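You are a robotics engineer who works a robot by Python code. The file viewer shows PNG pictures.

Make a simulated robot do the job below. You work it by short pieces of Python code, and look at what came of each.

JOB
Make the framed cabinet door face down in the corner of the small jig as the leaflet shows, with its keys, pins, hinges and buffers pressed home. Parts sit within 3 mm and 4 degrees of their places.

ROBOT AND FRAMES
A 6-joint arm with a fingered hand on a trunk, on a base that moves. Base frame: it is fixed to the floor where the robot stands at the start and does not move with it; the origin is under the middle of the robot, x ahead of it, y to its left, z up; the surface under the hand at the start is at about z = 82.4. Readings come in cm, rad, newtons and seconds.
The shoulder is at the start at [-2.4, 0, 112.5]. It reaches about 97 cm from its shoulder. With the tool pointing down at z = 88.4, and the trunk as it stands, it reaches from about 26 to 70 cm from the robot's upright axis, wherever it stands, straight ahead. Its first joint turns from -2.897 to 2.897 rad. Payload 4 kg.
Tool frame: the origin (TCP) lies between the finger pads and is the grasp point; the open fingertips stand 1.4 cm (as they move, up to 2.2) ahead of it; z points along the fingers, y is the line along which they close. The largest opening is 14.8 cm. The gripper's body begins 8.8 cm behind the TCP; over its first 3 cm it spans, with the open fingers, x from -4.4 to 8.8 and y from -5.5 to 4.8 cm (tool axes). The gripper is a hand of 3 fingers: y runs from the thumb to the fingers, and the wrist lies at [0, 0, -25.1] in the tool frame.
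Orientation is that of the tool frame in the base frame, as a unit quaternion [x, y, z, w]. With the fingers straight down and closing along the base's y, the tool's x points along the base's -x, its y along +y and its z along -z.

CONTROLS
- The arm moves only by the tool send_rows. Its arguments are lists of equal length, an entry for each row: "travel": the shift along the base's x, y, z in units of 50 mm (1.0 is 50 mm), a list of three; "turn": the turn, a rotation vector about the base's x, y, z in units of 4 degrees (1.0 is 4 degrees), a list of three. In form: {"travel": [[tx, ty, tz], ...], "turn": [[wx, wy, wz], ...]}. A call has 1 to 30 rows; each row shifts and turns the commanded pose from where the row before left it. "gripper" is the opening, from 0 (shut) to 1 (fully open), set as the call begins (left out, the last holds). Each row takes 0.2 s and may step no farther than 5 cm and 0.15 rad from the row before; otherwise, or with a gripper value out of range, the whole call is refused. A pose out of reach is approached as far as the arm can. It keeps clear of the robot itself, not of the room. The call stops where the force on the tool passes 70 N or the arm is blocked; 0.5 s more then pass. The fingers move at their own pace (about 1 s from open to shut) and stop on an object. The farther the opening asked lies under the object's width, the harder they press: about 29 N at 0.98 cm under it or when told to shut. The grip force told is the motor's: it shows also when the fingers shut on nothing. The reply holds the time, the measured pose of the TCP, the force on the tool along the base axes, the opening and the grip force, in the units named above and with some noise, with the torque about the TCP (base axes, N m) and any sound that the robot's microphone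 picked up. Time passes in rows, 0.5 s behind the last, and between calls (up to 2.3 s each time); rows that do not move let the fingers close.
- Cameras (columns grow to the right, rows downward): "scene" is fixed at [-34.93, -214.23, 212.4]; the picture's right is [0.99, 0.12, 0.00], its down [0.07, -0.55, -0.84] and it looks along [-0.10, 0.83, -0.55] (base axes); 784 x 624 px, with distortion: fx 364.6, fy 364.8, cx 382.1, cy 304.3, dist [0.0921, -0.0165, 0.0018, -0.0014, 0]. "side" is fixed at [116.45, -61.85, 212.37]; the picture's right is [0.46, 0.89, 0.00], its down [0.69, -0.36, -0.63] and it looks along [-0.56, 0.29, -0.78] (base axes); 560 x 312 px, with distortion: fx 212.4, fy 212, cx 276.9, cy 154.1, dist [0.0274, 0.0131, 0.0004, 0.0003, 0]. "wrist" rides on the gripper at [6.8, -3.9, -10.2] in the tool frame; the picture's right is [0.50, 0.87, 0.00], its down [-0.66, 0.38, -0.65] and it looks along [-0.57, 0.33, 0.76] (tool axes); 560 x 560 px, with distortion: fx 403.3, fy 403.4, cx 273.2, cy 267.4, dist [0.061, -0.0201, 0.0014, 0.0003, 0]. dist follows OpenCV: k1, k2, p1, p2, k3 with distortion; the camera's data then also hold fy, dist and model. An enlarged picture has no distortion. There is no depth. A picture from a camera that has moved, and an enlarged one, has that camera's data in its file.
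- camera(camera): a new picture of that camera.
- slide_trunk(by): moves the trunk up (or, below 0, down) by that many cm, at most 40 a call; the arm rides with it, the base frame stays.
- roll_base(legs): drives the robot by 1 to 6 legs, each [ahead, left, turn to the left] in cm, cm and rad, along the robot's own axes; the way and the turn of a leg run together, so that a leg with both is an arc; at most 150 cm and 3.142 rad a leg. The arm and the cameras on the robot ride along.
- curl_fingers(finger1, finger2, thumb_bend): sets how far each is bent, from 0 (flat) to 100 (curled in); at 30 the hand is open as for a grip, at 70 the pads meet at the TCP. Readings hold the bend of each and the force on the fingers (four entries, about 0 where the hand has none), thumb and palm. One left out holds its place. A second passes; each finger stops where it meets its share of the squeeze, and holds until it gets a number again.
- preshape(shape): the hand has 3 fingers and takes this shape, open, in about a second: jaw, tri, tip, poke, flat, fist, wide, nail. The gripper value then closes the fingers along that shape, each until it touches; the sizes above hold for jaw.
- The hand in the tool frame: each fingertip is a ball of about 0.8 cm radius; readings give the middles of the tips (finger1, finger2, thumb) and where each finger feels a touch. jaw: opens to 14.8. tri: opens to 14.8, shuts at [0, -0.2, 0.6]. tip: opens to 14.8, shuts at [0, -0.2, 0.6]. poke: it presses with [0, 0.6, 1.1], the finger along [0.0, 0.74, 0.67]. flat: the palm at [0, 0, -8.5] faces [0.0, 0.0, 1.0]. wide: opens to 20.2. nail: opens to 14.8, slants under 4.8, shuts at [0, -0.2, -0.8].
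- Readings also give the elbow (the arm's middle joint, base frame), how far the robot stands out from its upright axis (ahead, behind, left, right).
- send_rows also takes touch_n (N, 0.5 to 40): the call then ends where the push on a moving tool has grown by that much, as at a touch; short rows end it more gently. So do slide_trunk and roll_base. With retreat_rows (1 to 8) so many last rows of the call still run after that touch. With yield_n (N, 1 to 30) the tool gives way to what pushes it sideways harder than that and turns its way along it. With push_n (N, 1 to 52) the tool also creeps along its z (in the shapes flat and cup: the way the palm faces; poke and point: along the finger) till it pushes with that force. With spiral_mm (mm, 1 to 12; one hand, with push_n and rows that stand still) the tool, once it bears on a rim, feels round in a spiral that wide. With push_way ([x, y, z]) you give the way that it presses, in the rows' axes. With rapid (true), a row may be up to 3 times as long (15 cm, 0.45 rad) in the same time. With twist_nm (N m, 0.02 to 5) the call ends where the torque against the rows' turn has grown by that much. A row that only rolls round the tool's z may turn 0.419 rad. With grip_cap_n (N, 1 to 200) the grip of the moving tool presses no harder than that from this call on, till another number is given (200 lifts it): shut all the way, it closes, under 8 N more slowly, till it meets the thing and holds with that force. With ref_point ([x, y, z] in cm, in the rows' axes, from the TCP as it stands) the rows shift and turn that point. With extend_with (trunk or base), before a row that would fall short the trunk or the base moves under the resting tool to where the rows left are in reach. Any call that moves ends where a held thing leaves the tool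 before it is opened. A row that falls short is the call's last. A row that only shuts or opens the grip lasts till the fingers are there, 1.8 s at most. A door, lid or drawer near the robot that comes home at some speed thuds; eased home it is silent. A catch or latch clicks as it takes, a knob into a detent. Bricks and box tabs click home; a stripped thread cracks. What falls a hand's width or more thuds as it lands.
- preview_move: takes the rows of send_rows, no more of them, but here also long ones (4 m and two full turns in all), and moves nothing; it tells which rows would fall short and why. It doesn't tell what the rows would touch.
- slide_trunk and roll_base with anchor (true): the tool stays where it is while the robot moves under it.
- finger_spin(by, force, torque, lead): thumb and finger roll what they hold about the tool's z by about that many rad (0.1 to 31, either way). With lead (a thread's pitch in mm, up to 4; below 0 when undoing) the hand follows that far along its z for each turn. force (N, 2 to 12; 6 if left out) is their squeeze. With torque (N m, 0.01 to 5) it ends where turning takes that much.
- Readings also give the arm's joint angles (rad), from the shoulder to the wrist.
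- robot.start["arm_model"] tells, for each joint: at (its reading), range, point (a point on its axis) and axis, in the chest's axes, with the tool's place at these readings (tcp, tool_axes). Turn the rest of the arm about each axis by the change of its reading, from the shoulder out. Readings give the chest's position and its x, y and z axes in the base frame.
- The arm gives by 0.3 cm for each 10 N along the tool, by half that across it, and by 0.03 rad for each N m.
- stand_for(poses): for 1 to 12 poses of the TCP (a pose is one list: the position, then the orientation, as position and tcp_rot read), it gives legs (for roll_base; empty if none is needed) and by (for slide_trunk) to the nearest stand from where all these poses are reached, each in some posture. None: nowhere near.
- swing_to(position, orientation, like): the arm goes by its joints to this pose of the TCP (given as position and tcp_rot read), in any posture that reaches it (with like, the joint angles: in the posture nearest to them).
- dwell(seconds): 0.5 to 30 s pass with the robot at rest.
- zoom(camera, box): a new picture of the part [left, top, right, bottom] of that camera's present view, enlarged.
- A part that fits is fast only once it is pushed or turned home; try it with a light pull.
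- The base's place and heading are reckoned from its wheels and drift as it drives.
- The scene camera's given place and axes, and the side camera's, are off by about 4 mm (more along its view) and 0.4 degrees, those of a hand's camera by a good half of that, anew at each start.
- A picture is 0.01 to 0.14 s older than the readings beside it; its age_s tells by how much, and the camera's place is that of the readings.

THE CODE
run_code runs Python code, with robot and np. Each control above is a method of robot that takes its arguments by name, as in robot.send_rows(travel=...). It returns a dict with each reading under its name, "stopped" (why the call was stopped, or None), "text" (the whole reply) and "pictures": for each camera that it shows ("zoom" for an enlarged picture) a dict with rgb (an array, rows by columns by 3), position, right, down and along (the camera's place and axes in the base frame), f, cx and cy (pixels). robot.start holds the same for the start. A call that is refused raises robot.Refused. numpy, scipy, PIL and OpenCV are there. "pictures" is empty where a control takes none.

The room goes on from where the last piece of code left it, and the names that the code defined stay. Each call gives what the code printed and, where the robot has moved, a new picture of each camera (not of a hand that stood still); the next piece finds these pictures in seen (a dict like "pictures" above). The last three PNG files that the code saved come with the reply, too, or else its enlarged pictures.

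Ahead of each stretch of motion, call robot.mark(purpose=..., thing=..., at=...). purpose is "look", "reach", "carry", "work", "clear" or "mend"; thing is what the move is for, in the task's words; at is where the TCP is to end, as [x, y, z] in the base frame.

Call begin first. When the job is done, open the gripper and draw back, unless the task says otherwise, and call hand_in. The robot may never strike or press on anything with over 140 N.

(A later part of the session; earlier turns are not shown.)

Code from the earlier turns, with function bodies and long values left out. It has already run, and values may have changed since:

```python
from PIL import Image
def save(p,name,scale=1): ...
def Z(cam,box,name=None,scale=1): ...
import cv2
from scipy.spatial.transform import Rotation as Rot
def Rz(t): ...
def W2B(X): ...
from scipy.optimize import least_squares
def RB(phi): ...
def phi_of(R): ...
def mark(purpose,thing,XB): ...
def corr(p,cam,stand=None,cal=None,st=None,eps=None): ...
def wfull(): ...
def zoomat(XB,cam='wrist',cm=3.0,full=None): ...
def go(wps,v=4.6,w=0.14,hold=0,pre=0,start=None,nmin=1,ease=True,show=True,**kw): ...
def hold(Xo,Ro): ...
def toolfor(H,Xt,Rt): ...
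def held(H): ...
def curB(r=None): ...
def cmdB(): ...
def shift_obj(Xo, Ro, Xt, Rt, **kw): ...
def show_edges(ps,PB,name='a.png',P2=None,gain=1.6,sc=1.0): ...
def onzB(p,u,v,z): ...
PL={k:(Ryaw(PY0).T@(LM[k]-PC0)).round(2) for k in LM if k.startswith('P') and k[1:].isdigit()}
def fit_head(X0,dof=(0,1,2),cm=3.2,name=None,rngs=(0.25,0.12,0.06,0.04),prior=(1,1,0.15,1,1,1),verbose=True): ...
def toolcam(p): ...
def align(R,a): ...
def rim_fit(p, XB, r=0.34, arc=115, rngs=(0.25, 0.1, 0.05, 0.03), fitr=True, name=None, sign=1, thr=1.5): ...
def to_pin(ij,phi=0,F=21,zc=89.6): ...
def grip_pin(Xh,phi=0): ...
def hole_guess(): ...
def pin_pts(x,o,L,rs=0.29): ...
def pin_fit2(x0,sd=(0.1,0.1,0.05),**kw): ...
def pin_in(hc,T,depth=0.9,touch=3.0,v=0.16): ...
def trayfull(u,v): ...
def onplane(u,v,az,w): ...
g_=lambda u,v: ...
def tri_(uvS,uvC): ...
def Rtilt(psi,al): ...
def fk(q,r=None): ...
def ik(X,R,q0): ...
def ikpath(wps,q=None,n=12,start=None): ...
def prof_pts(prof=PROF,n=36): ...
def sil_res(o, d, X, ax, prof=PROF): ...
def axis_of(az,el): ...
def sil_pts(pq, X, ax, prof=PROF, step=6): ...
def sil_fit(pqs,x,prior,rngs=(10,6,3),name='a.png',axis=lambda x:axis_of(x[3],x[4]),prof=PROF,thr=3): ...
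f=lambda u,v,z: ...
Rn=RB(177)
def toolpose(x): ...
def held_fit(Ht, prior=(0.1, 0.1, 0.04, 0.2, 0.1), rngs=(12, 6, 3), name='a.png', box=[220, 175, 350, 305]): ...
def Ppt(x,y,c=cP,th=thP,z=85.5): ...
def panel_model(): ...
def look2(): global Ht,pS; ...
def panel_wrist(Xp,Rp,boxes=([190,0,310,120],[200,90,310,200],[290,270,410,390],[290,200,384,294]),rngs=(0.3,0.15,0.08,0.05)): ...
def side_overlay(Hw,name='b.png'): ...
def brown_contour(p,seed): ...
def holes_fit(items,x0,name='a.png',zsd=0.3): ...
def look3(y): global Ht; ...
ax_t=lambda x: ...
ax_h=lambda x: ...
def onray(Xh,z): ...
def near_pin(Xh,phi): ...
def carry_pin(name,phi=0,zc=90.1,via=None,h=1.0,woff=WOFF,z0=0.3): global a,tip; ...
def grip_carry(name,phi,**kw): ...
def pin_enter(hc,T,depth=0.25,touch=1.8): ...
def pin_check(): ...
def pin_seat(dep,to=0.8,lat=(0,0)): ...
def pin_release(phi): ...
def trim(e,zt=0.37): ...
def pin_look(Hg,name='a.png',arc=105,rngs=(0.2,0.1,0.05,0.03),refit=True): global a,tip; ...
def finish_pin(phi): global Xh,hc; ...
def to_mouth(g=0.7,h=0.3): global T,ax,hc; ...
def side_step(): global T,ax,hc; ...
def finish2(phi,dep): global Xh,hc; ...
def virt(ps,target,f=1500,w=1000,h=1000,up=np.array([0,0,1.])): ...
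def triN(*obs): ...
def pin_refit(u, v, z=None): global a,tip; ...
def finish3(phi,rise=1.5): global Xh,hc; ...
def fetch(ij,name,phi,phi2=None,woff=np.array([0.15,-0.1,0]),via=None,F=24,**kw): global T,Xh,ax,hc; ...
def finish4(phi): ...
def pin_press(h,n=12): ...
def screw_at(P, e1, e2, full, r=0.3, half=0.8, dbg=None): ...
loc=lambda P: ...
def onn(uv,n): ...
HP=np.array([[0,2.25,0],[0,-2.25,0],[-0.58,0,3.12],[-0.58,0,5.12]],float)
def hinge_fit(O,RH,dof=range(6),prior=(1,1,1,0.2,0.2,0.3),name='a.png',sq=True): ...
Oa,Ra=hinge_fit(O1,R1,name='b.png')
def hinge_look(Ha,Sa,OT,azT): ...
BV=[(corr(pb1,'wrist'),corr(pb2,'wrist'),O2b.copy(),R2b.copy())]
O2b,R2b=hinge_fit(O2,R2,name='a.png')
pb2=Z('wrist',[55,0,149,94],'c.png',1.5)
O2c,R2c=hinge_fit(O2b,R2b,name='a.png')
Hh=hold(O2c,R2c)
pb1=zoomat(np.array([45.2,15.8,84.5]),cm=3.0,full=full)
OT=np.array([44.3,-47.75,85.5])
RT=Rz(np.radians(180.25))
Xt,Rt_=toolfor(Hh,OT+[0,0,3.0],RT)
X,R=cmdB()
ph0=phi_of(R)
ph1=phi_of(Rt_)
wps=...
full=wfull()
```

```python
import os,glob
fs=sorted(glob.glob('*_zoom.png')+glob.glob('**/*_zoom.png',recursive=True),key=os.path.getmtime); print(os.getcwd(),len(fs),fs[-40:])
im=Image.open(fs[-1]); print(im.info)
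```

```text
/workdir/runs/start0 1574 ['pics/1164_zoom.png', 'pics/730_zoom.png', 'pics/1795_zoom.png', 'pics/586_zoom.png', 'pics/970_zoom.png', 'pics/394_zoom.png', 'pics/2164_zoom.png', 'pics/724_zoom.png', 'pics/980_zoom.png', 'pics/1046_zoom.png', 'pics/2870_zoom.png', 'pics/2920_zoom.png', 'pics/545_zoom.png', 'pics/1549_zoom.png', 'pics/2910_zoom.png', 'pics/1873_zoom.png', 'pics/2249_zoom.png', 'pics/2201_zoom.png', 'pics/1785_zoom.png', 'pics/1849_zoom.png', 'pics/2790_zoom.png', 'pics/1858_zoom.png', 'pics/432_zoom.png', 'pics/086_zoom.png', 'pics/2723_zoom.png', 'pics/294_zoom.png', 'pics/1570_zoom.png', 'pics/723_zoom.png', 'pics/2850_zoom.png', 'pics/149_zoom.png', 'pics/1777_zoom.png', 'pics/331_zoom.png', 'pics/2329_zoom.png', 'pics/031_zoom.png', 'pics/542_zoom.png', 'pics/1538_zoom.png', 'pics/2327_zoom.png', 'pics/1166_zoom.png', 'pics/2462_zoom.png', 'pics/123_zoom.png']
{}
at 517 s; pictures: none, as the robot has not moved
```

```python
pz=Z('wrist',[160,80,380,300]); tc=toolcam(pz); o,A,f,cx,cy=tc
H1=(np.array([0.9718222,-0.41997607,3.82836427]),np.array([[0.88637035,-0.46297458,0.00145695],[-0.46297445,-0.88635115,0.00602413],[-0.00149766,-0.00601414,-0.99998078]]))
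def toH(uv,H,z=0.0,sc=1.6):
    u,v=(np.array(uv)+0.5)/sc-0.5; d=A.T@np.array([(u-cx)/f,(v-cy)/f,1]); oo=H[1].T@(o-H[0]); dd=H[1].T@d; return oo+dd*(z-oo[2])/dd[2]
for uv in [(187.3,274.3),(698.3,294.3),(337,253),(553,260),(140,177),(760,198),(88,215),(802,235)]: print(uv,toH(uv,H1).round(3),toH(uv,H1,-0.03).round(3))
pa=Z('wrist',[215,90,309,184],'a.png',2); pb=Z('wrist',[290,120,384,214],'b.png',2)
```

```text
(187.3, 274.3) [-0.    2.25  0.  ] [-0.014  2.255 -0.03 ]
(698.3, 294.3) [-0.003 -2.245  0.   ] [-0.016 -2.25  -0.03 ]
(337, 253) [0.248 0.941 0.   ] [ 0.235  0.942 -0.03 ]
(553, 260) [ 0.262 -0.937  0.   ] [ 0.248 -0.939 -0.03 ]
(140, 177) [0.849 2.59  0.   ] [ 0.837  2.596 -0.03 ]
(760, 198) [ 0.884 -2.65   0.   ] [ 0.872 -2.656 -0.03 ]
(88, 215) [0.5   3.061 0.   ] [ 0.488  3.067 -0.03 ]
(802, 235) [ 0.575 -3.065  0.   ] [ 0.562 -3.072 -0.03 ]
at 517 s; pictures: a.png, b.png
```

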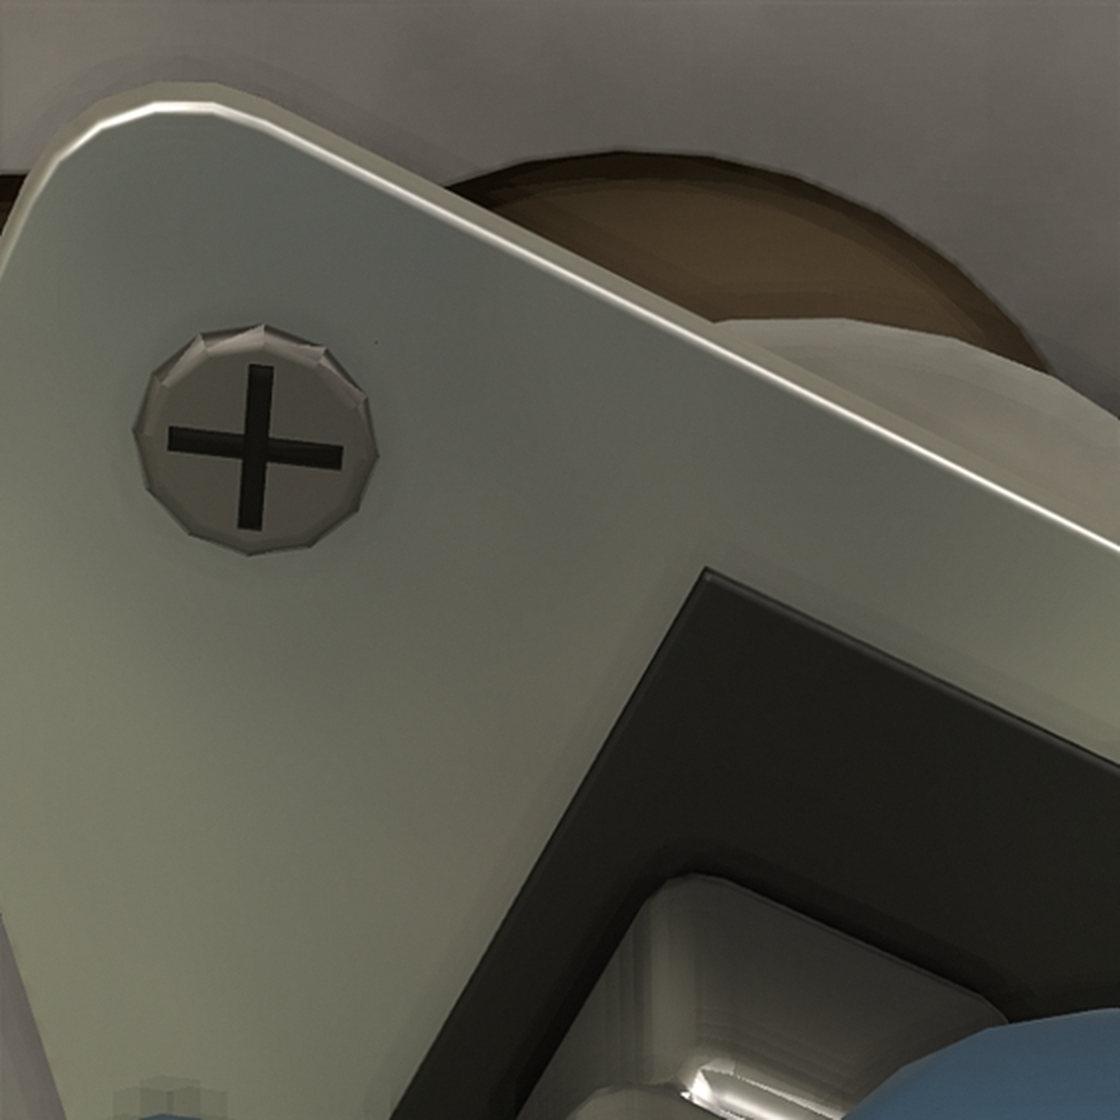

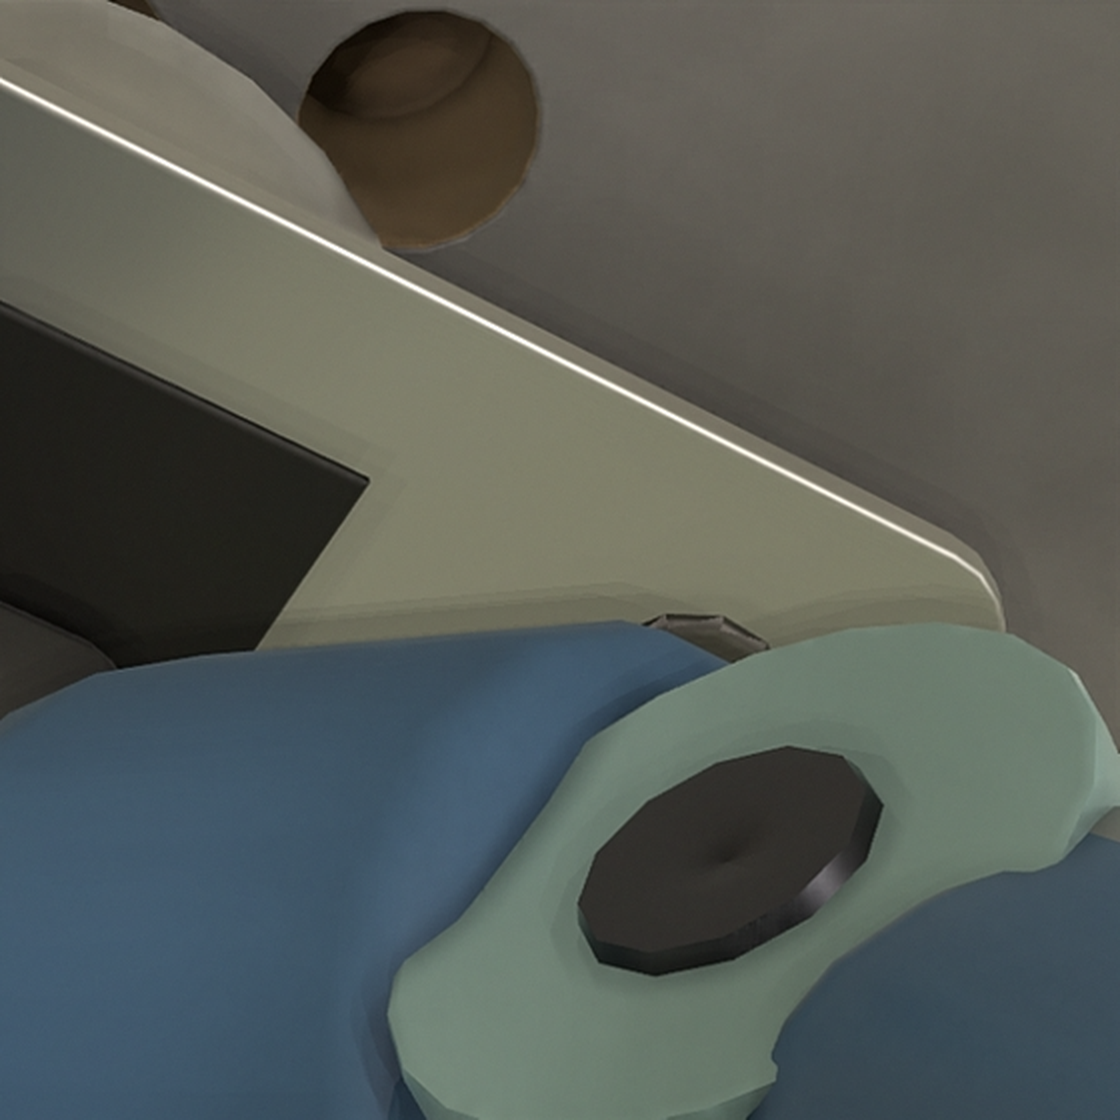

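```python
pc=Z('wrist',[230,250,330,350])
def tray_(p,uv,sc):
    o,A,f,cx,cy=toolcam(p); u,v=(np.array(uv,float)+0.5)/sc-0.5; d=A.T@np.array([(u-cx)/f,(v-cy)/f,1]); return o,d/np.linalg.norm(d)
def fitH(obs,H0,lines=[]):
    def ap(y): return H0[0]+y[:3],Rot.from_rotvec(y[3:]).as_matrix()@H0[1]
    def f(y):
        O,R=ap(y); return np.concatenate([np.cross(O+R@np.array(P)-o,d)/s for P,(o,d),s in obs])
    s=least_squares(f,np.zeros(6)); print('res',np.linalg.norm(s.fun.reshape(-1,3),axis=1).round(2),'sd',np.sqrt(np.diag(np.linalg.inv(s.jac.T@s.jac))).round(3)); return ap(s.x)
obs=[(HP[0],tray_(pa,(255,448),2),0.005),((0.243,0.942,-0.02),tray_(pa,(706,567),2),0.008),((0.243,-0.942,-0.02),tray_(pb,(369,480),2),0.008),(HP[3],tray_(pc,(538,153),1.5),0.008)]
H2=fitH(obs,(Hh[0],Hh[1]@Rz(np.radians(-22))))
def onH(ray,H,z=0):
    oo=H[1].T@(ray[0]-H[0]); dd=H[1].T@ray[1]; return oo+dd*(z-oo[2])/dd[2]
v0=[onH(tray_(pa,uv,2),H2,-0.04)-HP[0] for uv in [(201,332),(264,323),(326,346),(369,395),(379,455)]]; print(np.round(v0,3))
v1=[onH(tray_(pb,uv,2),H2,-0.04)-HP[1] for uv in [(665,615),(722,616),(767,647)]]; print(np.round(v1,3))
print([onH(tray_(p,uv,2),H2).round(3) for p,uv in [(pa,(300,147)),(pa,(1100,541)),(pb,(20,89)),(pb,(940,549))]])
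Oa,Ra=held(H2); print(H2[0],Oa,np.degrees(np.arctan2(Ra[1,0],Ra[0,0])),Ra[:,2],curB()[0])
```

```text
res [0.29 0.8  0.31 0.03] sd [0.014 0.007 0.036 0.003 0.004 0.004]
[[ 0.223  0.263 -0.04 ]
 [ 0.326  0.118 -0.04 ]
 [ 0.344 -0.061 -0.04 ]
 [ 0.269 -0.228 -0.04 ]
 [ 0.12  -0.327 -0.04 ]]
[[ 0.25   0.232 -0.04 ]
 [ 0.327  0.073 -0.04 ]
 [ 0.299 -0.116 -0.04 ]]
[array([0.838, 2.488, 0.   ]), array([ 0.843, -0.014,  0.   ]), array([0.853, 0.606, 0.   ]), array([ 0.841, -2.612,  0.   ])]
[1.38538481 0.39052702 3.53328253] [ 44.08471341 -46.84445681  88.59904697] 161.0246365695145 [0.07615133 0.02279567 0.99683565] [ 45.21074379 -47.73448166  92.13398673]
at 517 s; pictures: 2963_zoom.png
```

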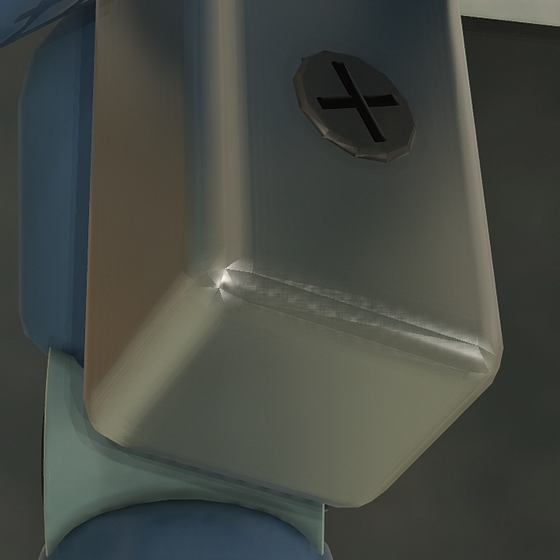

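```python
def hmodel():
    P=[]
    for n,w in [(-0.62-0.03,0.77),(-0.62-0.03,-0.77),(-1.99,0.77),(-1.99,-0.77)]:
        P+=[(n,w,z) for z in np.arange(2,6.3,0.25)]
    for t in np.linspace(-0.77,0.77,8): P+=[(-0.65,t,6.22),(-1.99,t,6.22)]
    for t in np.linspace(0,2*np.pi,60): P+=[(-0.95+1.7*np.cos(t),1.7*np.sin(t),-1.27)]
    return np.array(P)
p=Z('wrist',[150,70,430,350]); show_edges([corr(p,'wrist')],Oa+hmodel()@Ra.T,'a.png',gain=1.5,sc=2)
full=wfull(); q=corr(full,'wrist'); h11=onzB(q,326,130,85.46); h10=onzB(q,214,113,85.46); print(h11,h10)
r11=rim_fit(zoomat(h11,cm=3,full=full),h11,r=0.425,name='b.png',arc=100)
Ha=onzB(q,419,160,86.1); Ha,info=fit_head(Ha+[0.3,0.1,0],dof=(0,1),name='c.png')
print(PL['P3'][:2]-PL['P11'][:2], Ha-r11[0])
```

```text
[ 44.21801874 -45.34084878  85.46      ] [ 44.20519578 -50.02445399  85.46      ]
rim [ 44.291 -45.38    0.423] n 42 inl 39
fit n 26 inl 26 med 0.002 X [ 44.928 -41.121  86.1  ] yaw 0.00 normal [0. 0. 1.]
[-4.25  0.65] [0.63704211 4.25947585 0.64      ]
at 517 s; pictures: a.png, b.png, c.png
```

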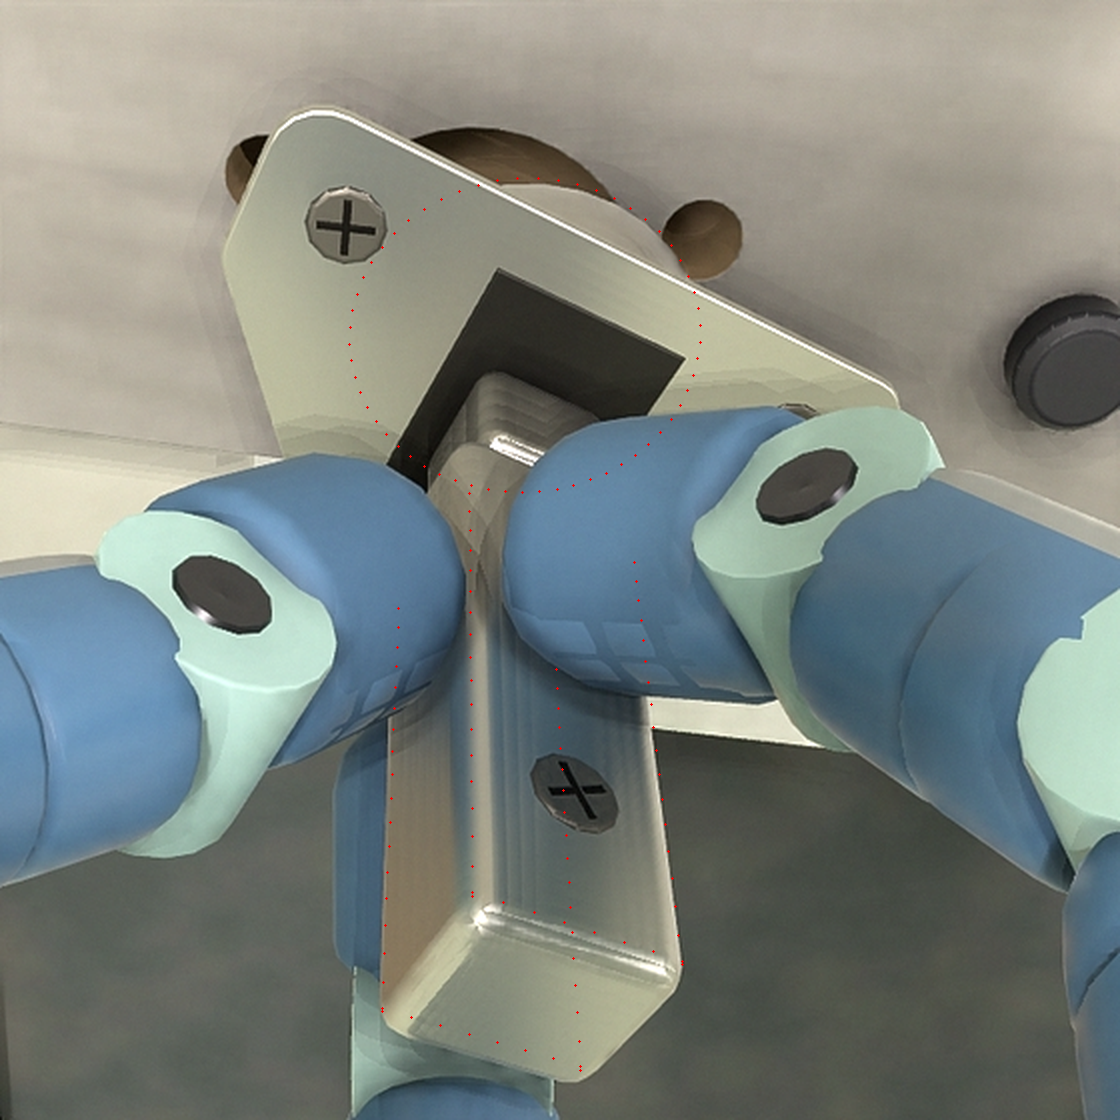

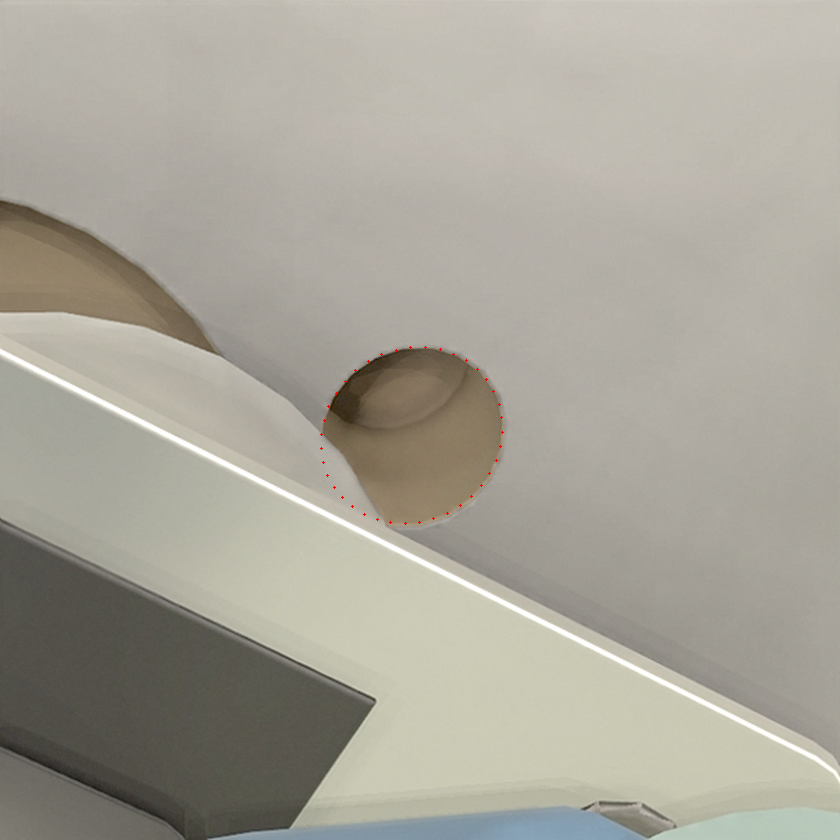

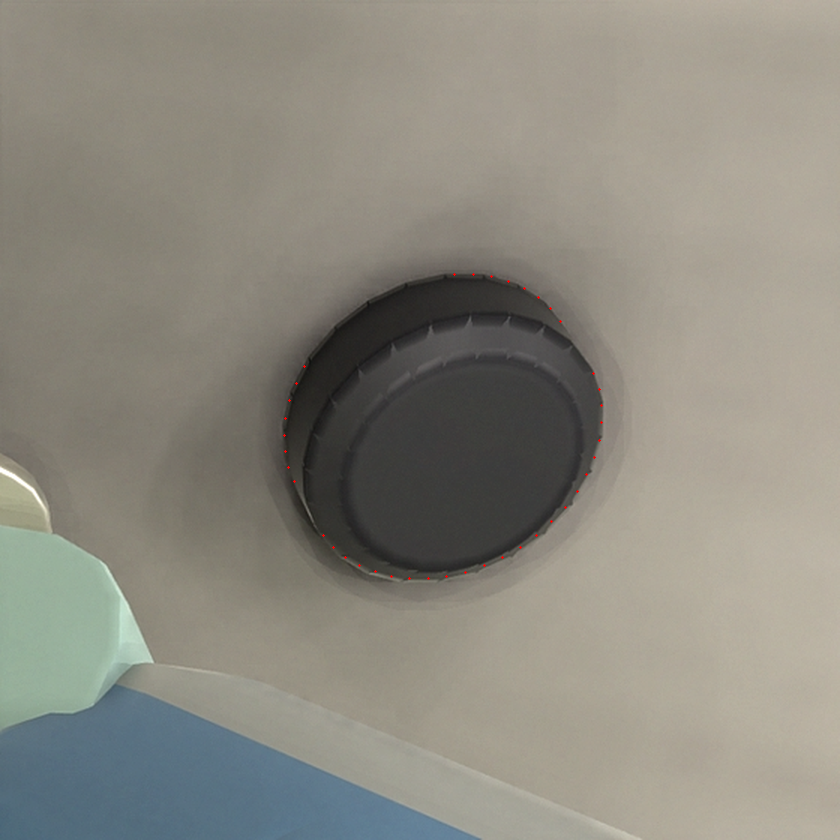

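```python
FEAT=[(HP[0],[215,90,309,184],(255/2,448/2),0.005,45),((0.243,0.942,-0.02),[215,90,309,184],(706/2,567/2),0.008,30),((0.243,-0.942,-0.02),[290,120,384,214],(369/2,480/2),0.008,25),(HP[3],[230,250,330,350],(538/1.5,153/1.5),0.008,35)]
REF={tuple(b):p for b,p in (([215,90,309,184],pa),([290,120,384,214],pb),([230,250,330,350],pc))}
def hinge_track(H):
    cur={b:Z('wrist',list(b)) for b in REF}; obs=[]
    for P,b,uv,s,h in FEAT:
        g0=REF[tuple(b)]['rgb'].astype(np.float32).mean(2); g1=cur[tuple(b)]['rgb'].astype(np.float32).mean(2); u,v=int(round(uv[0])),int(round(uv[1]))
        T=g0[v-h:v+h+1,u-h:u+h+1]; c=cv2.matchTemplate(g1,T,cv2.TM_CCOEFF_NORMED); m=np.zeros_like(c,bool); m[max(0,v-h-70):v-h+70,max(0,u-h-70):u-h+70]=True; c=np.where(m,c,-1); i,j=np.unravel_index(c.argmax(),c.shape)
        di=0.5*(c[i-1,j]-c[i+1,j])/(c[i-1,j]-2*c[i,j]+c[i+1,j]); dj=0.5*(c[i,j-1]-c[i,j+1])/(c[i,j-1]-2*c[i,j]+c[i,j+1]); d=np.array([j+dj+h-u,i+di+h-v]); print(d.round(1),round(float(c[i,j]),2),end='; ')
        obs.append((P,tray_(cur[tuple(b)],np.array(uv)-0.25+d,1),s))
    return fitH(obs,H)
def hinge_look2(H):
    H=hinge_track(H); On,Rn=held(H); Hb,_=fit_head(Ha,dof=(0,1),verbose=False); d=Hb-Ha
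    print('hold',H[0].round(3),'ref shift',d.round(3),' hinge - target',(On-OT-d).round(3),'daz %.2f'%((np.degrees(np.arctan2(Rn[1,0],Rn[0,0]))-180.2+180)%360-180),'up',Rn[:,2].round(3))
    p=Z('wrist',[150,70,430,350],'a.png',1.6)
    return H,On,Rn,OT+d
OT=np.array([44.30,-47.635,85.47]); RT=Rz(np.radians(180.2))
Xt,Rt_=toolfor(H2,OT+[0,0,0.2],RT); print(Xt,phi_of(Rt_),Rt_[:,2]); mark('carry','hinge',Xt)
r=shift_obj(Oa,Ra,OT+[0,0,2.5],RT,v=0.6,w=0.09,hold=1)
H2,Ob,Rb,OTb=hinge_look2(H2)
```

```text
[ 45.42503735 -48.27353071  89.25921401] 87.80051207293373 [ 0.06824638  0.05396619 -0.99620785]
t 519.2 stop None | B [ 45.49 -48.37  91.54] phi 87.97 zax [ 0.075  0.055 -0.996]  err [-0.05  0.08 -0.08] [-5.6 -4.  -1.1] F [ 1.   0.1 -0.6] T [-0.03  0.03  0.  ] w 1.31 gf 14.0
   tips [[1.02, 0.72, 0.42], [-1.39, 0.65, 0.52], [0.07, -0.93, 0.44]] ff [14.4, 15.9, 0.0, 0.1, 2.8, 0.1] bend [68.0, 66.0, 68.0] q [0.372, 0.621, 0.0, 1.585, 0.183, 0.771, -2.026]
   >> touch: [[0.62, 0.68, 0.61], [-0.94, 0.69, 0.46], [0.02, -0.34, 0.41]]
[ 40.6 -16.1] 0.78; [30.3  4.7] 0.96; [13.2 25.5] 0.96; [13.2 14.7] 0.84; res [0.67 1.69 0.58 0.09] sd [0.013 0.008 0.034 0.003 0.004 0.003]
hold [1.361 0.542 3.562] ref shift [0.002 0.063 0.   ]  hinge - target [ 0.118 -0.008  2.46 ] daz -5.42 up [0.004 0.004 1.   ]
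at 519 s; pictures: scene, wrist, side, a.png
```

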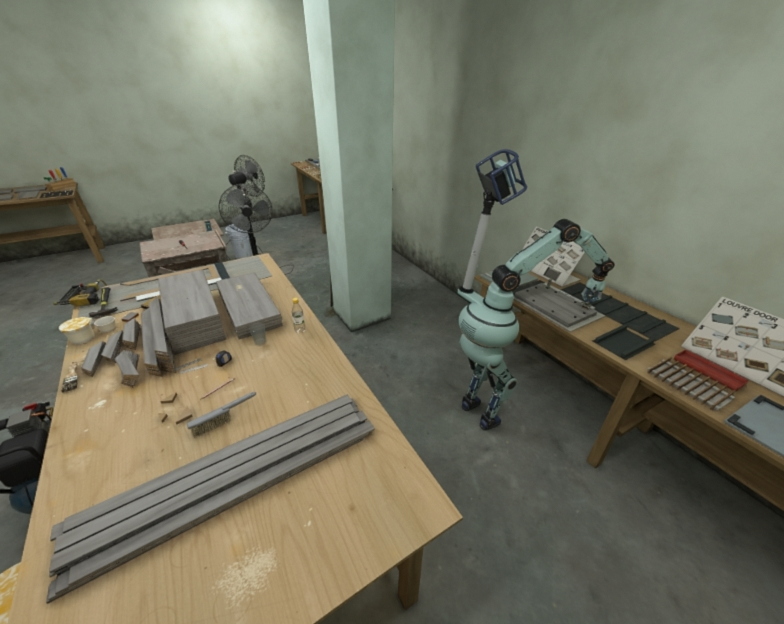

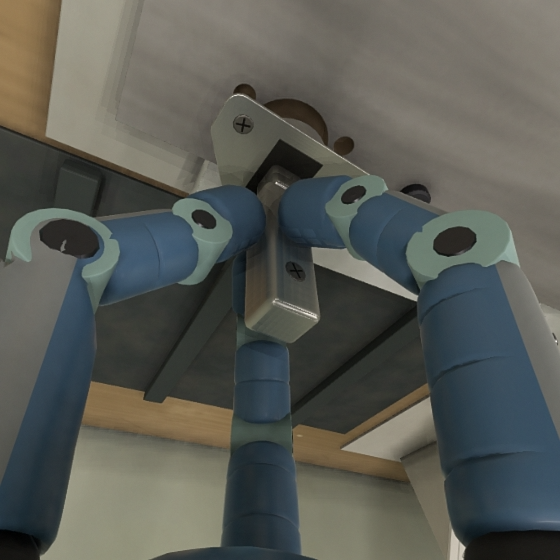

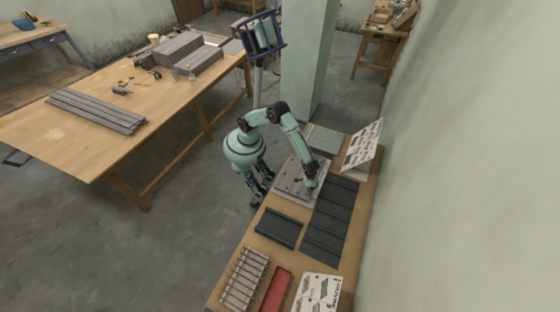

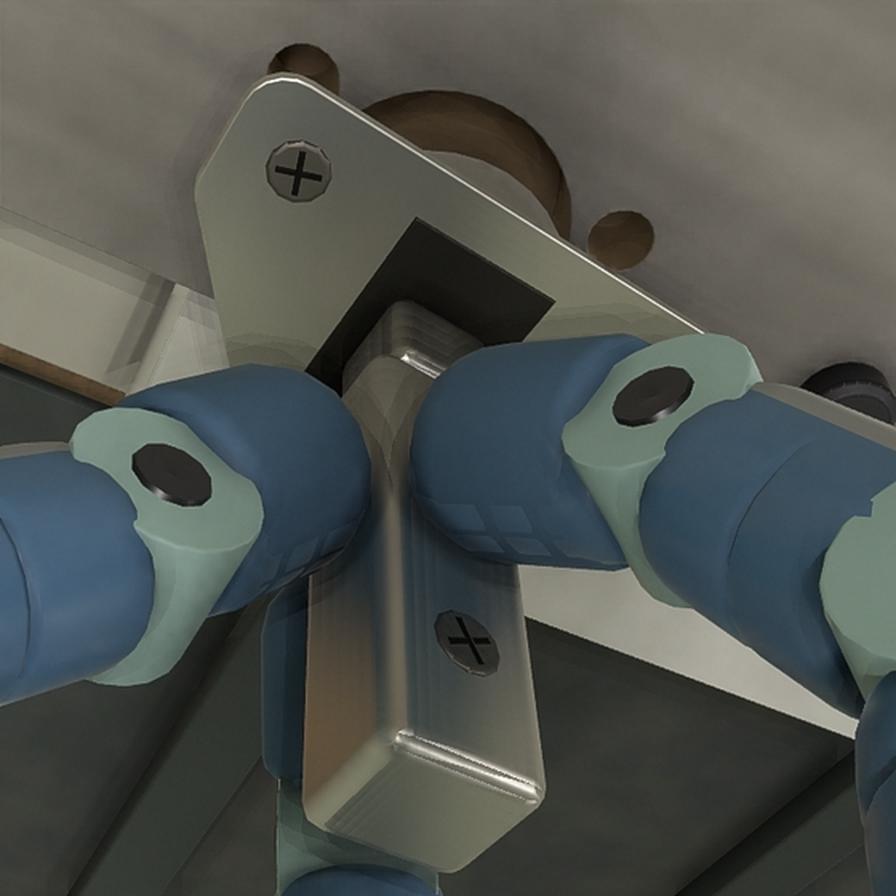

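```python
def ref_holes(OT,name='b.png'):
    full=wfull(); out=[]
    for s_,arc in ((1,100),(-1,60)):
        h=OT+s_*np.array([-0.008,2.255,0]); out.append(rim_fit(zoomat(h,cm=3,full=full),h,r=0.425,arc=arc,fitr=False,rngs=(0.2,0.1,0.05,0.03),name=name if s_==1 else 'c.png'))
    if any(o is None for o in out): return out
    a,b=out[0][0],out[1][0]; cam=W2B(corr(full,'wrist')['position']); k=4.5/np.linalg.norm(a-b); m=cam+k*((a+b)/2-cam); az=np.degrees(np.arctan2(-(a-b)[0],(a-b)[1]))+180
    print('mid',m.round(3),'az %.2f'%az,'k %.4f'%k); return m,az
m,az=ref_holes(OTb); print(Ob-m)
H2=hinge_track(H2); print(H2[0],np.degrees(np.arctan2(H2[1][1,0],H2[1][0,0])))
```

```text
rim [ 44.297 -45.308   0.425] n 47 inl 47
rim [ 44.316 -49.822   0.425] n 47 inl 47
mid [ 44.287 -47.579  85.518] az 180.24 k 0.9969
[ 1.33042577e-01 -1.30678778e-03  2.41191443e+00]
[ 40.6 -16.1] 0.78; [30.3  4.7] 0.96; [13.2 25.5] 0.96; [13.2 14.7] 0.84; res [0.67 1.69 0.58 0.09] sd [0.013 0.008 0.034 0.003 0.004 0.003]
[1.36162822 0.54199244 3.5610559 ] 3.2068801225212926
at 519 s; pictures: b.png, c.png
```

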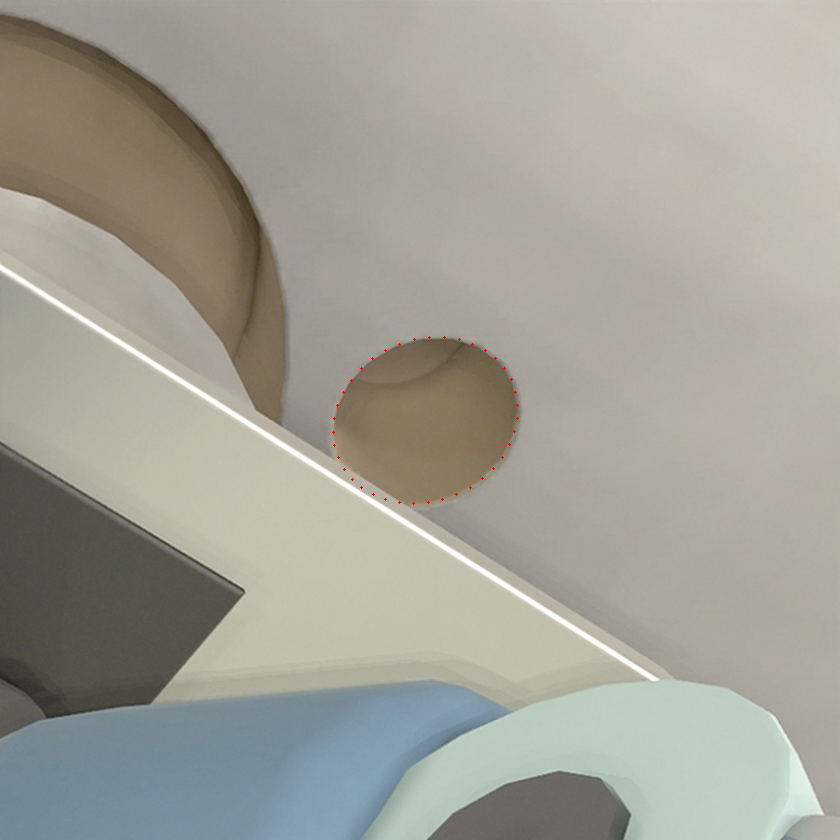

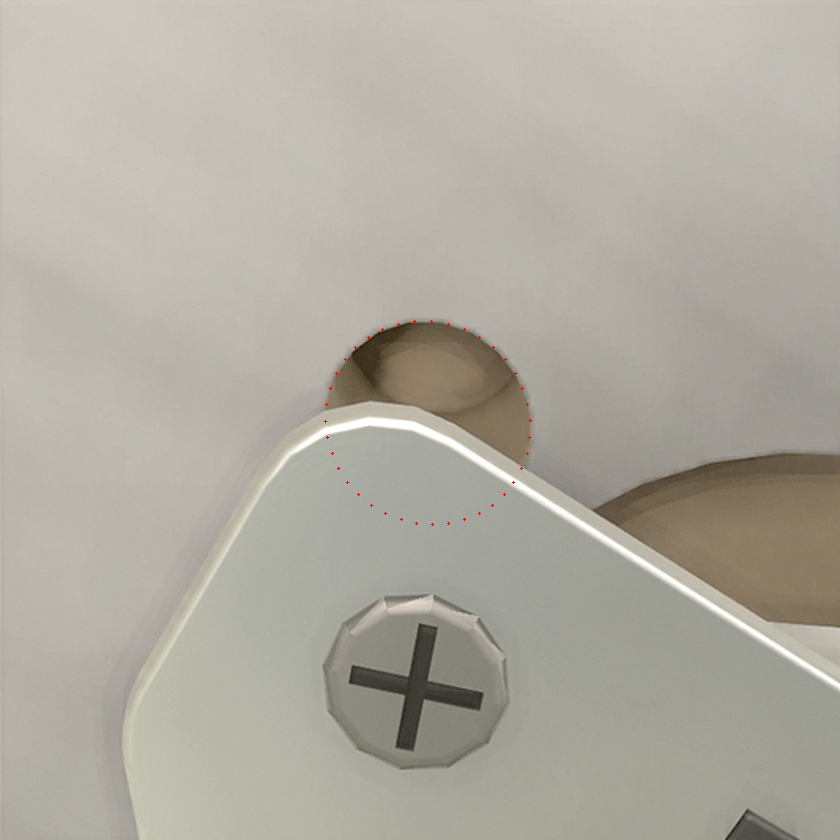

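```python
full=wfull(); cc=m+[0.95,0.004,0]; rc=rim_fit(zoomat(cc+[-1.2,-0.3,0],cm=4.5,full=full),cc,r=1.78,arc=50,rngs=(0.15,0.1,0.05,0.03),name='b.png'); print(rc[0]-m)
OT=m.copy(); RT=Rz(np.radians(180.22))
r=shift_obj(Ob,Rb,OT+[0.02,0,1.72],RT,v=0.4,w=0.06,hold=1)
H2=hinge_track(H2); Ob,Rb=held(H2); print(H2[0],np.degrees(np.arctan2(H2[1][1,0],H2[1][0,0])),Ob,np.degrees(np.arctan2(Rb[1,0],Rb[0,0])),Rb[:,2])
p=Z('wrist',[150,70,430,350],'a.png',1.6)
```

```text
rim [ 45.223 -47.583   1.749] n 36 inl 35
[ 0.93617947 -0.00390893  0.        ]
t 520.5 stop None | B [ 45.47 -48.37  90.78] phi 93.47 zax [ 0.072  0.07  -0.995]  err [-0.02 -0.01 -0.16] [-1.3 -4.  -0.3] F [-0.3 -0.5  0. ] T [ 0.   -0.01  0.  ] w 1.33 gf 13.6
   tips [[1.05, 0.66, 0.48], [-1.39, 0.65, 0.52], [0.07, -0.93, 0.44]] ff [14.6, 15.8, 0.0, 0.0, 2.1, 0.0] bend [68.0, 66.0, 67.0] q [0.377, 0.634, 0.0, 1.583, 0.202, 0.77, -2.142]
   >> touch: [[0.55, 0.6, 0.47], [-0.87, 0.7, 0.47], [-0.04, -0.31, 0.4]]
[ 39.9 -16.5] 0.78; [30.2  3.6] 0.96; [14.4 24.1] 0.97; [11.1  7.7] 0.84; res [0.63 1.59 0.55 0.08] sd [0.013 0.008 0.034 0.003 0.004 0.003]
[1.36847843 0.54262611 3.56352107] 2.769213253513174 [ 44.32878245 -47.65432343  87.16356499] -179.32026483279947 [-0.00531096 -0.01248188  0.99990799]
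at 520 s; pictures: scene, wrist, side, b.png, a.png
```

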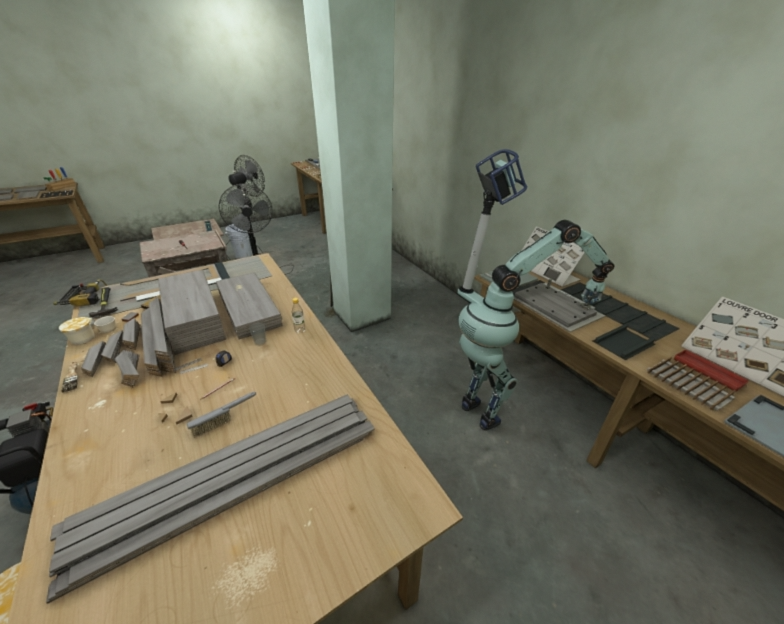

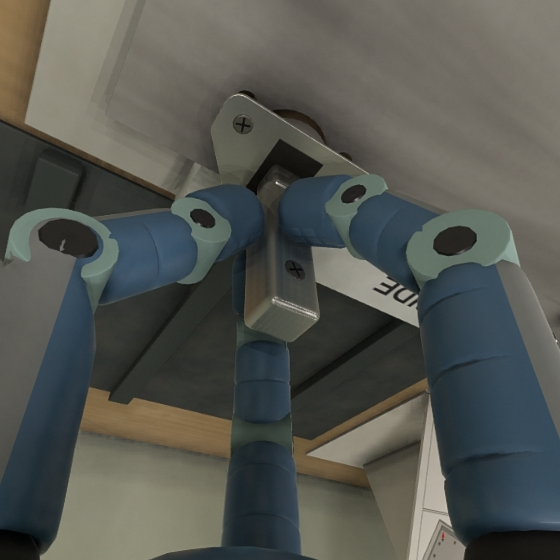

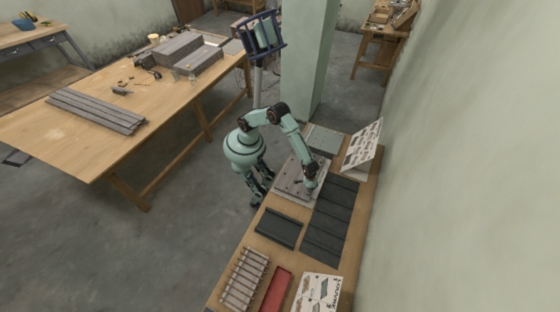

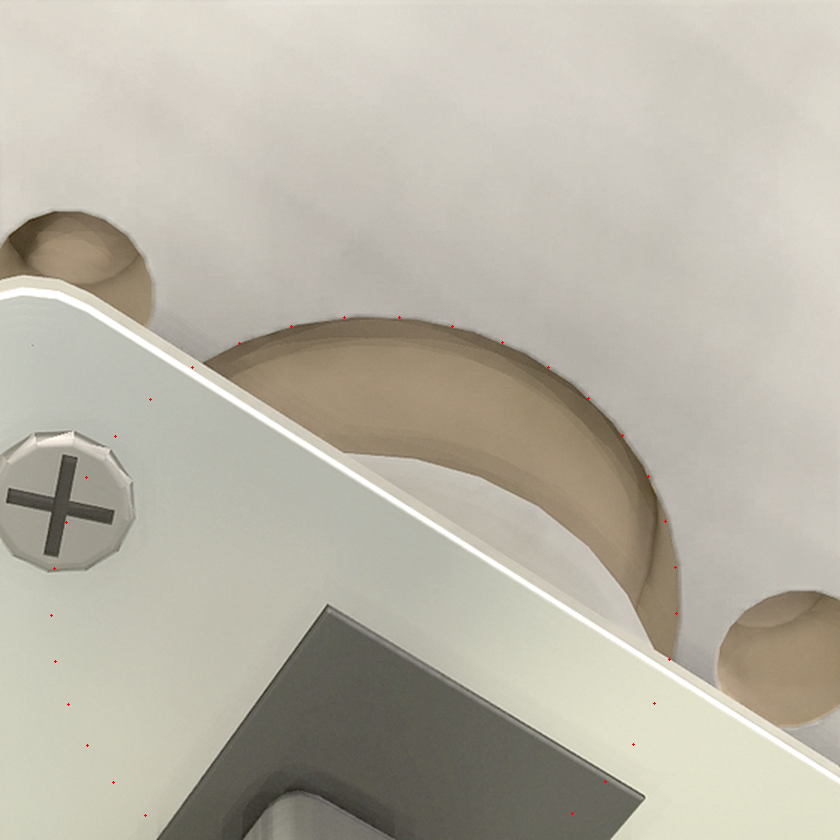

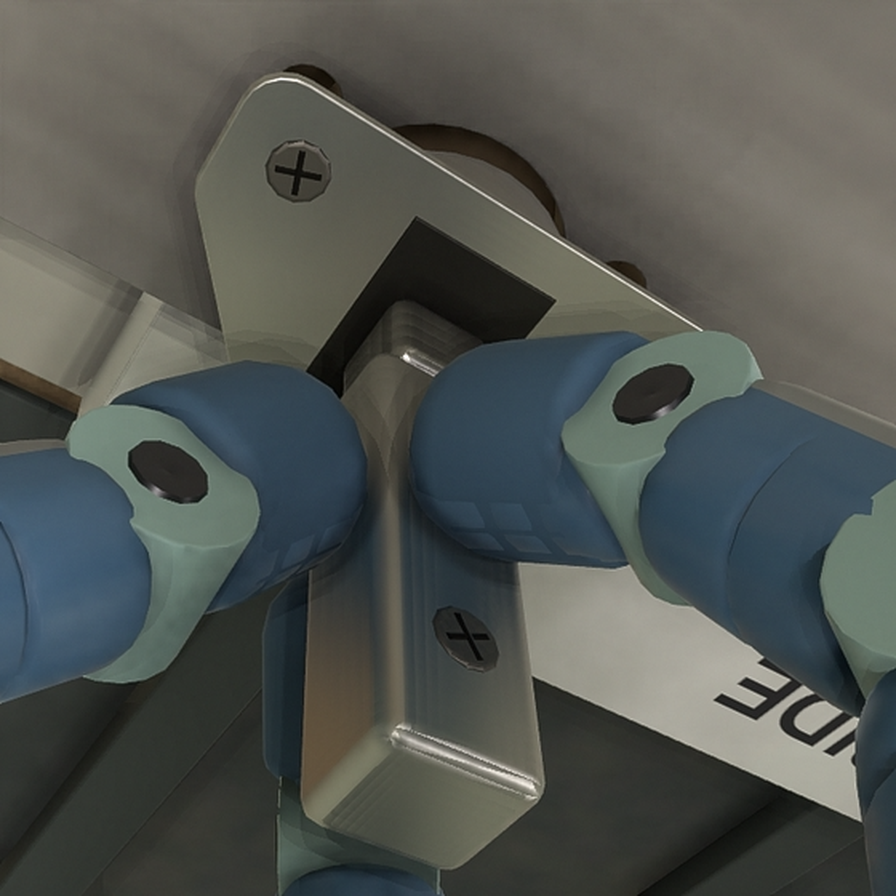

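```python
full=wfull(); cc=OT+[0.936,0,0]
rc=rim_fit(zoomat(cc+[-1.2,-0.3,0],cm=4.5,full=full),cc,r=1.749,arc=42,fitr=False,rngs=(0.12,0.08,0.05,0.03),name='a.png'); print(rc[0]-cc)
for s_,nm in ((1,'b.png'),(-1,'c.png')):
    h=OT+s_*np.array([-0.008,2.25,0]); o=rim_fit(zoomat(h,cm=3,full=full),h,r=0.424,arc=45,fitr=False,rngs=(0.12,0.08,0.05,0.03),name=nm); print(o[0]-h)
print(Ob-OT)
```

```text
rim [ 45.255 -47.65    1.749] n 29 inl 29
[ 0.03164869 -0.07125588  0.        ]
rim [ 44.308 -45.406   0.424] n 28 inl 25
[ 0.02951194 -0.07673411  0.        ]
rim [ 44.329 -49.894   0.424] n 45 inl 44
[ 0.03447632 -0.06460715  0.        ]
[ 0.04192379 -0.07516425  1.64579482]
at 520 s; pictures: a.png, b.png, c.png
```

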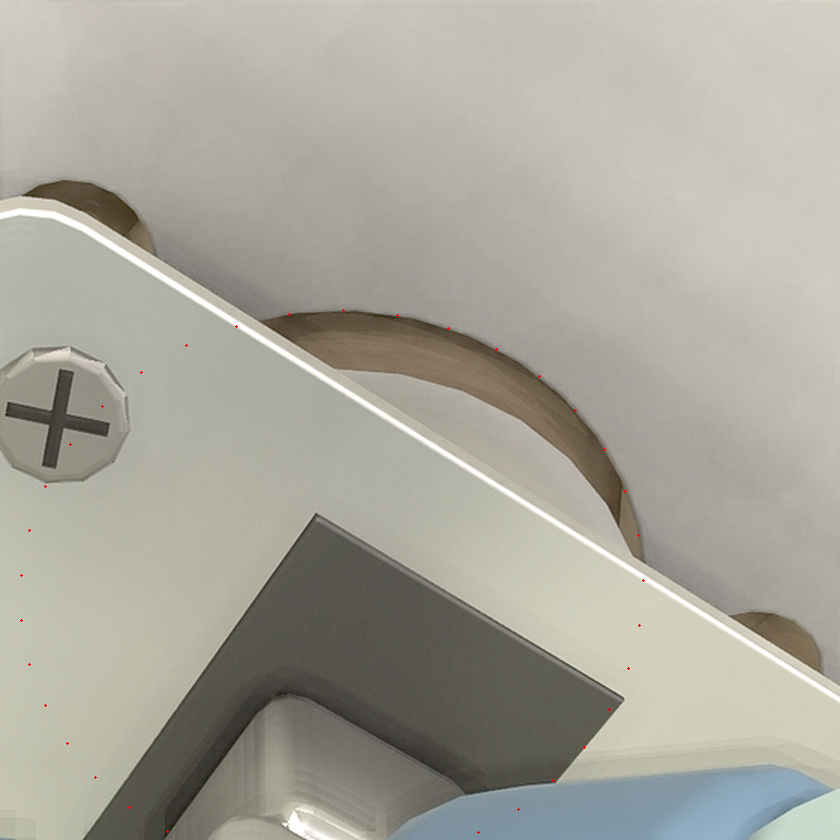

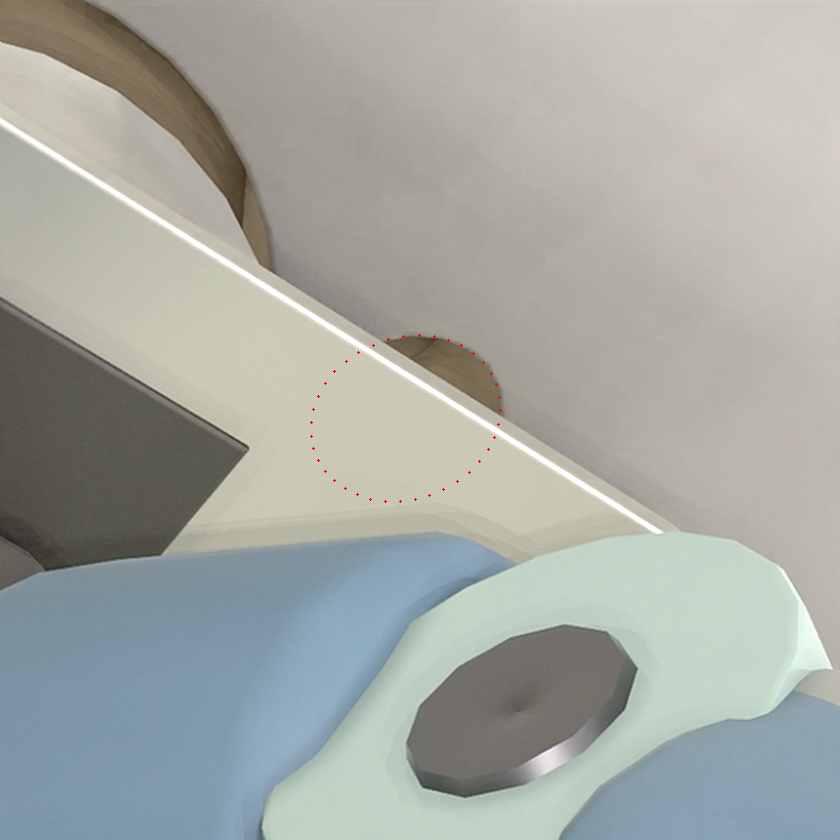

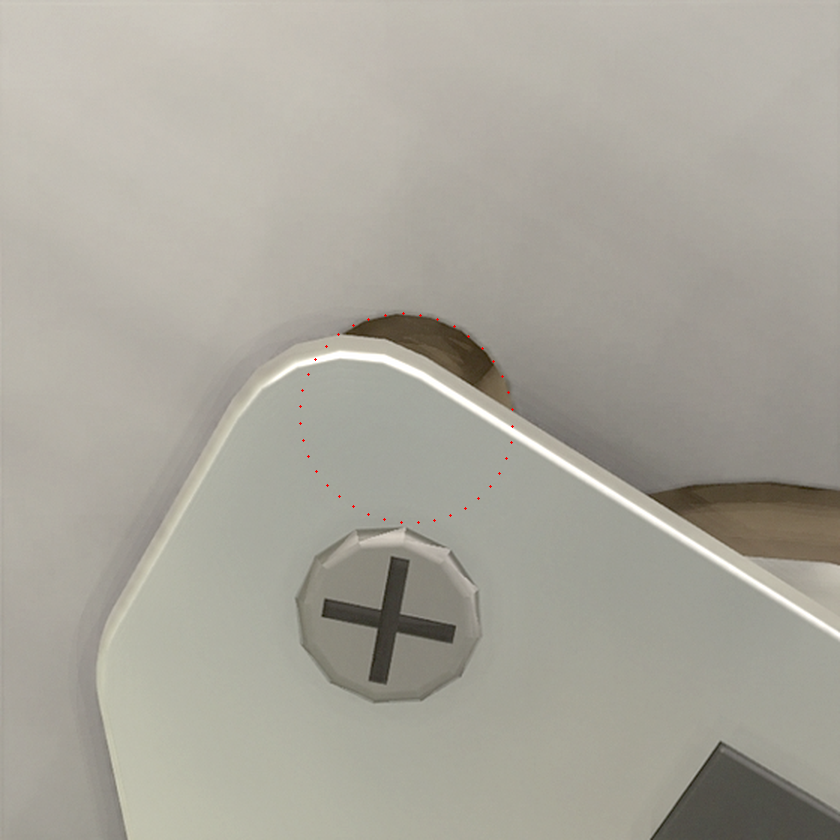

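```python
OT=OT+[0.032,-0.07,0]; Xc,Rc_=cmdB(); Xm,_=curB(); D=Rot.from_rotvec(0.6*Rot.from_matrix(RT@Rb.T).as_rotvec()).as_matrix()
X1=Xc+(D@(Xm-Ob)-(Xm-Ob))
r=go([(X1+[0,0,-0.15],D@Rc_),(X1+[0,0,-1.45],D@Rc_)],v=[0.15,0.2],ease=False,touch_n=4)
H2=hinge_track(H2); Ob,Rb=held(H2); print(H2[0],Ob-OT,np.degrees(np.arctan2(Rb[1,0],Rb[0,0])),Rb[:,2])
p=Z('wrist',[150,70,430,350],'a.png',1.6)
```

```text
t 522.6 stop None | B [ 45.34 -48.49  89.51] phi 93.46 zax [ 0.069  0.064 -0.996]  err [-0.16 -0.15  0.02] [-0.3 -4.6  4.5] F [0.8 0.8 0. ] T [ 0.03 -0.03  0.01] w 1.34 gf 13.9
   tips [[1.05, 0.66, 0.48], [-1.32, 0.62, 0.55], [0.07, -0.93, 0.44]] ff [14.6, 15.8, 0.0, 0.1, 1.6, 0.1] bend [68.0, 67.0, 67.0] q [0.375, 0.66, 0.0, 1.581, 0.195, 0.747, -2.138]
   >> touch: [[0.49, 0.67, 0.51], [-0.89, 0.72, 0.48], [0.0, -0.24, 0.44]]
[ 67.7 -10.3] 0.74; [54.3 15. ] 0.95; [36.1 42. ] 0.96; [ 4.1 -1.5] 0.74; res [0.7  1.79 0.62 0.09] sd [0.014 0.008 0.036 0.003 0.004 0.003]
[1.35081688 0.7137571  3.58515622] [-0.1213992   0.02539491  0.36287324] -179.63006888515267 [-0.00920918 -0.05106164  0.99865304]
at 523 s; pictures: scene, wrist, side, a.png
```

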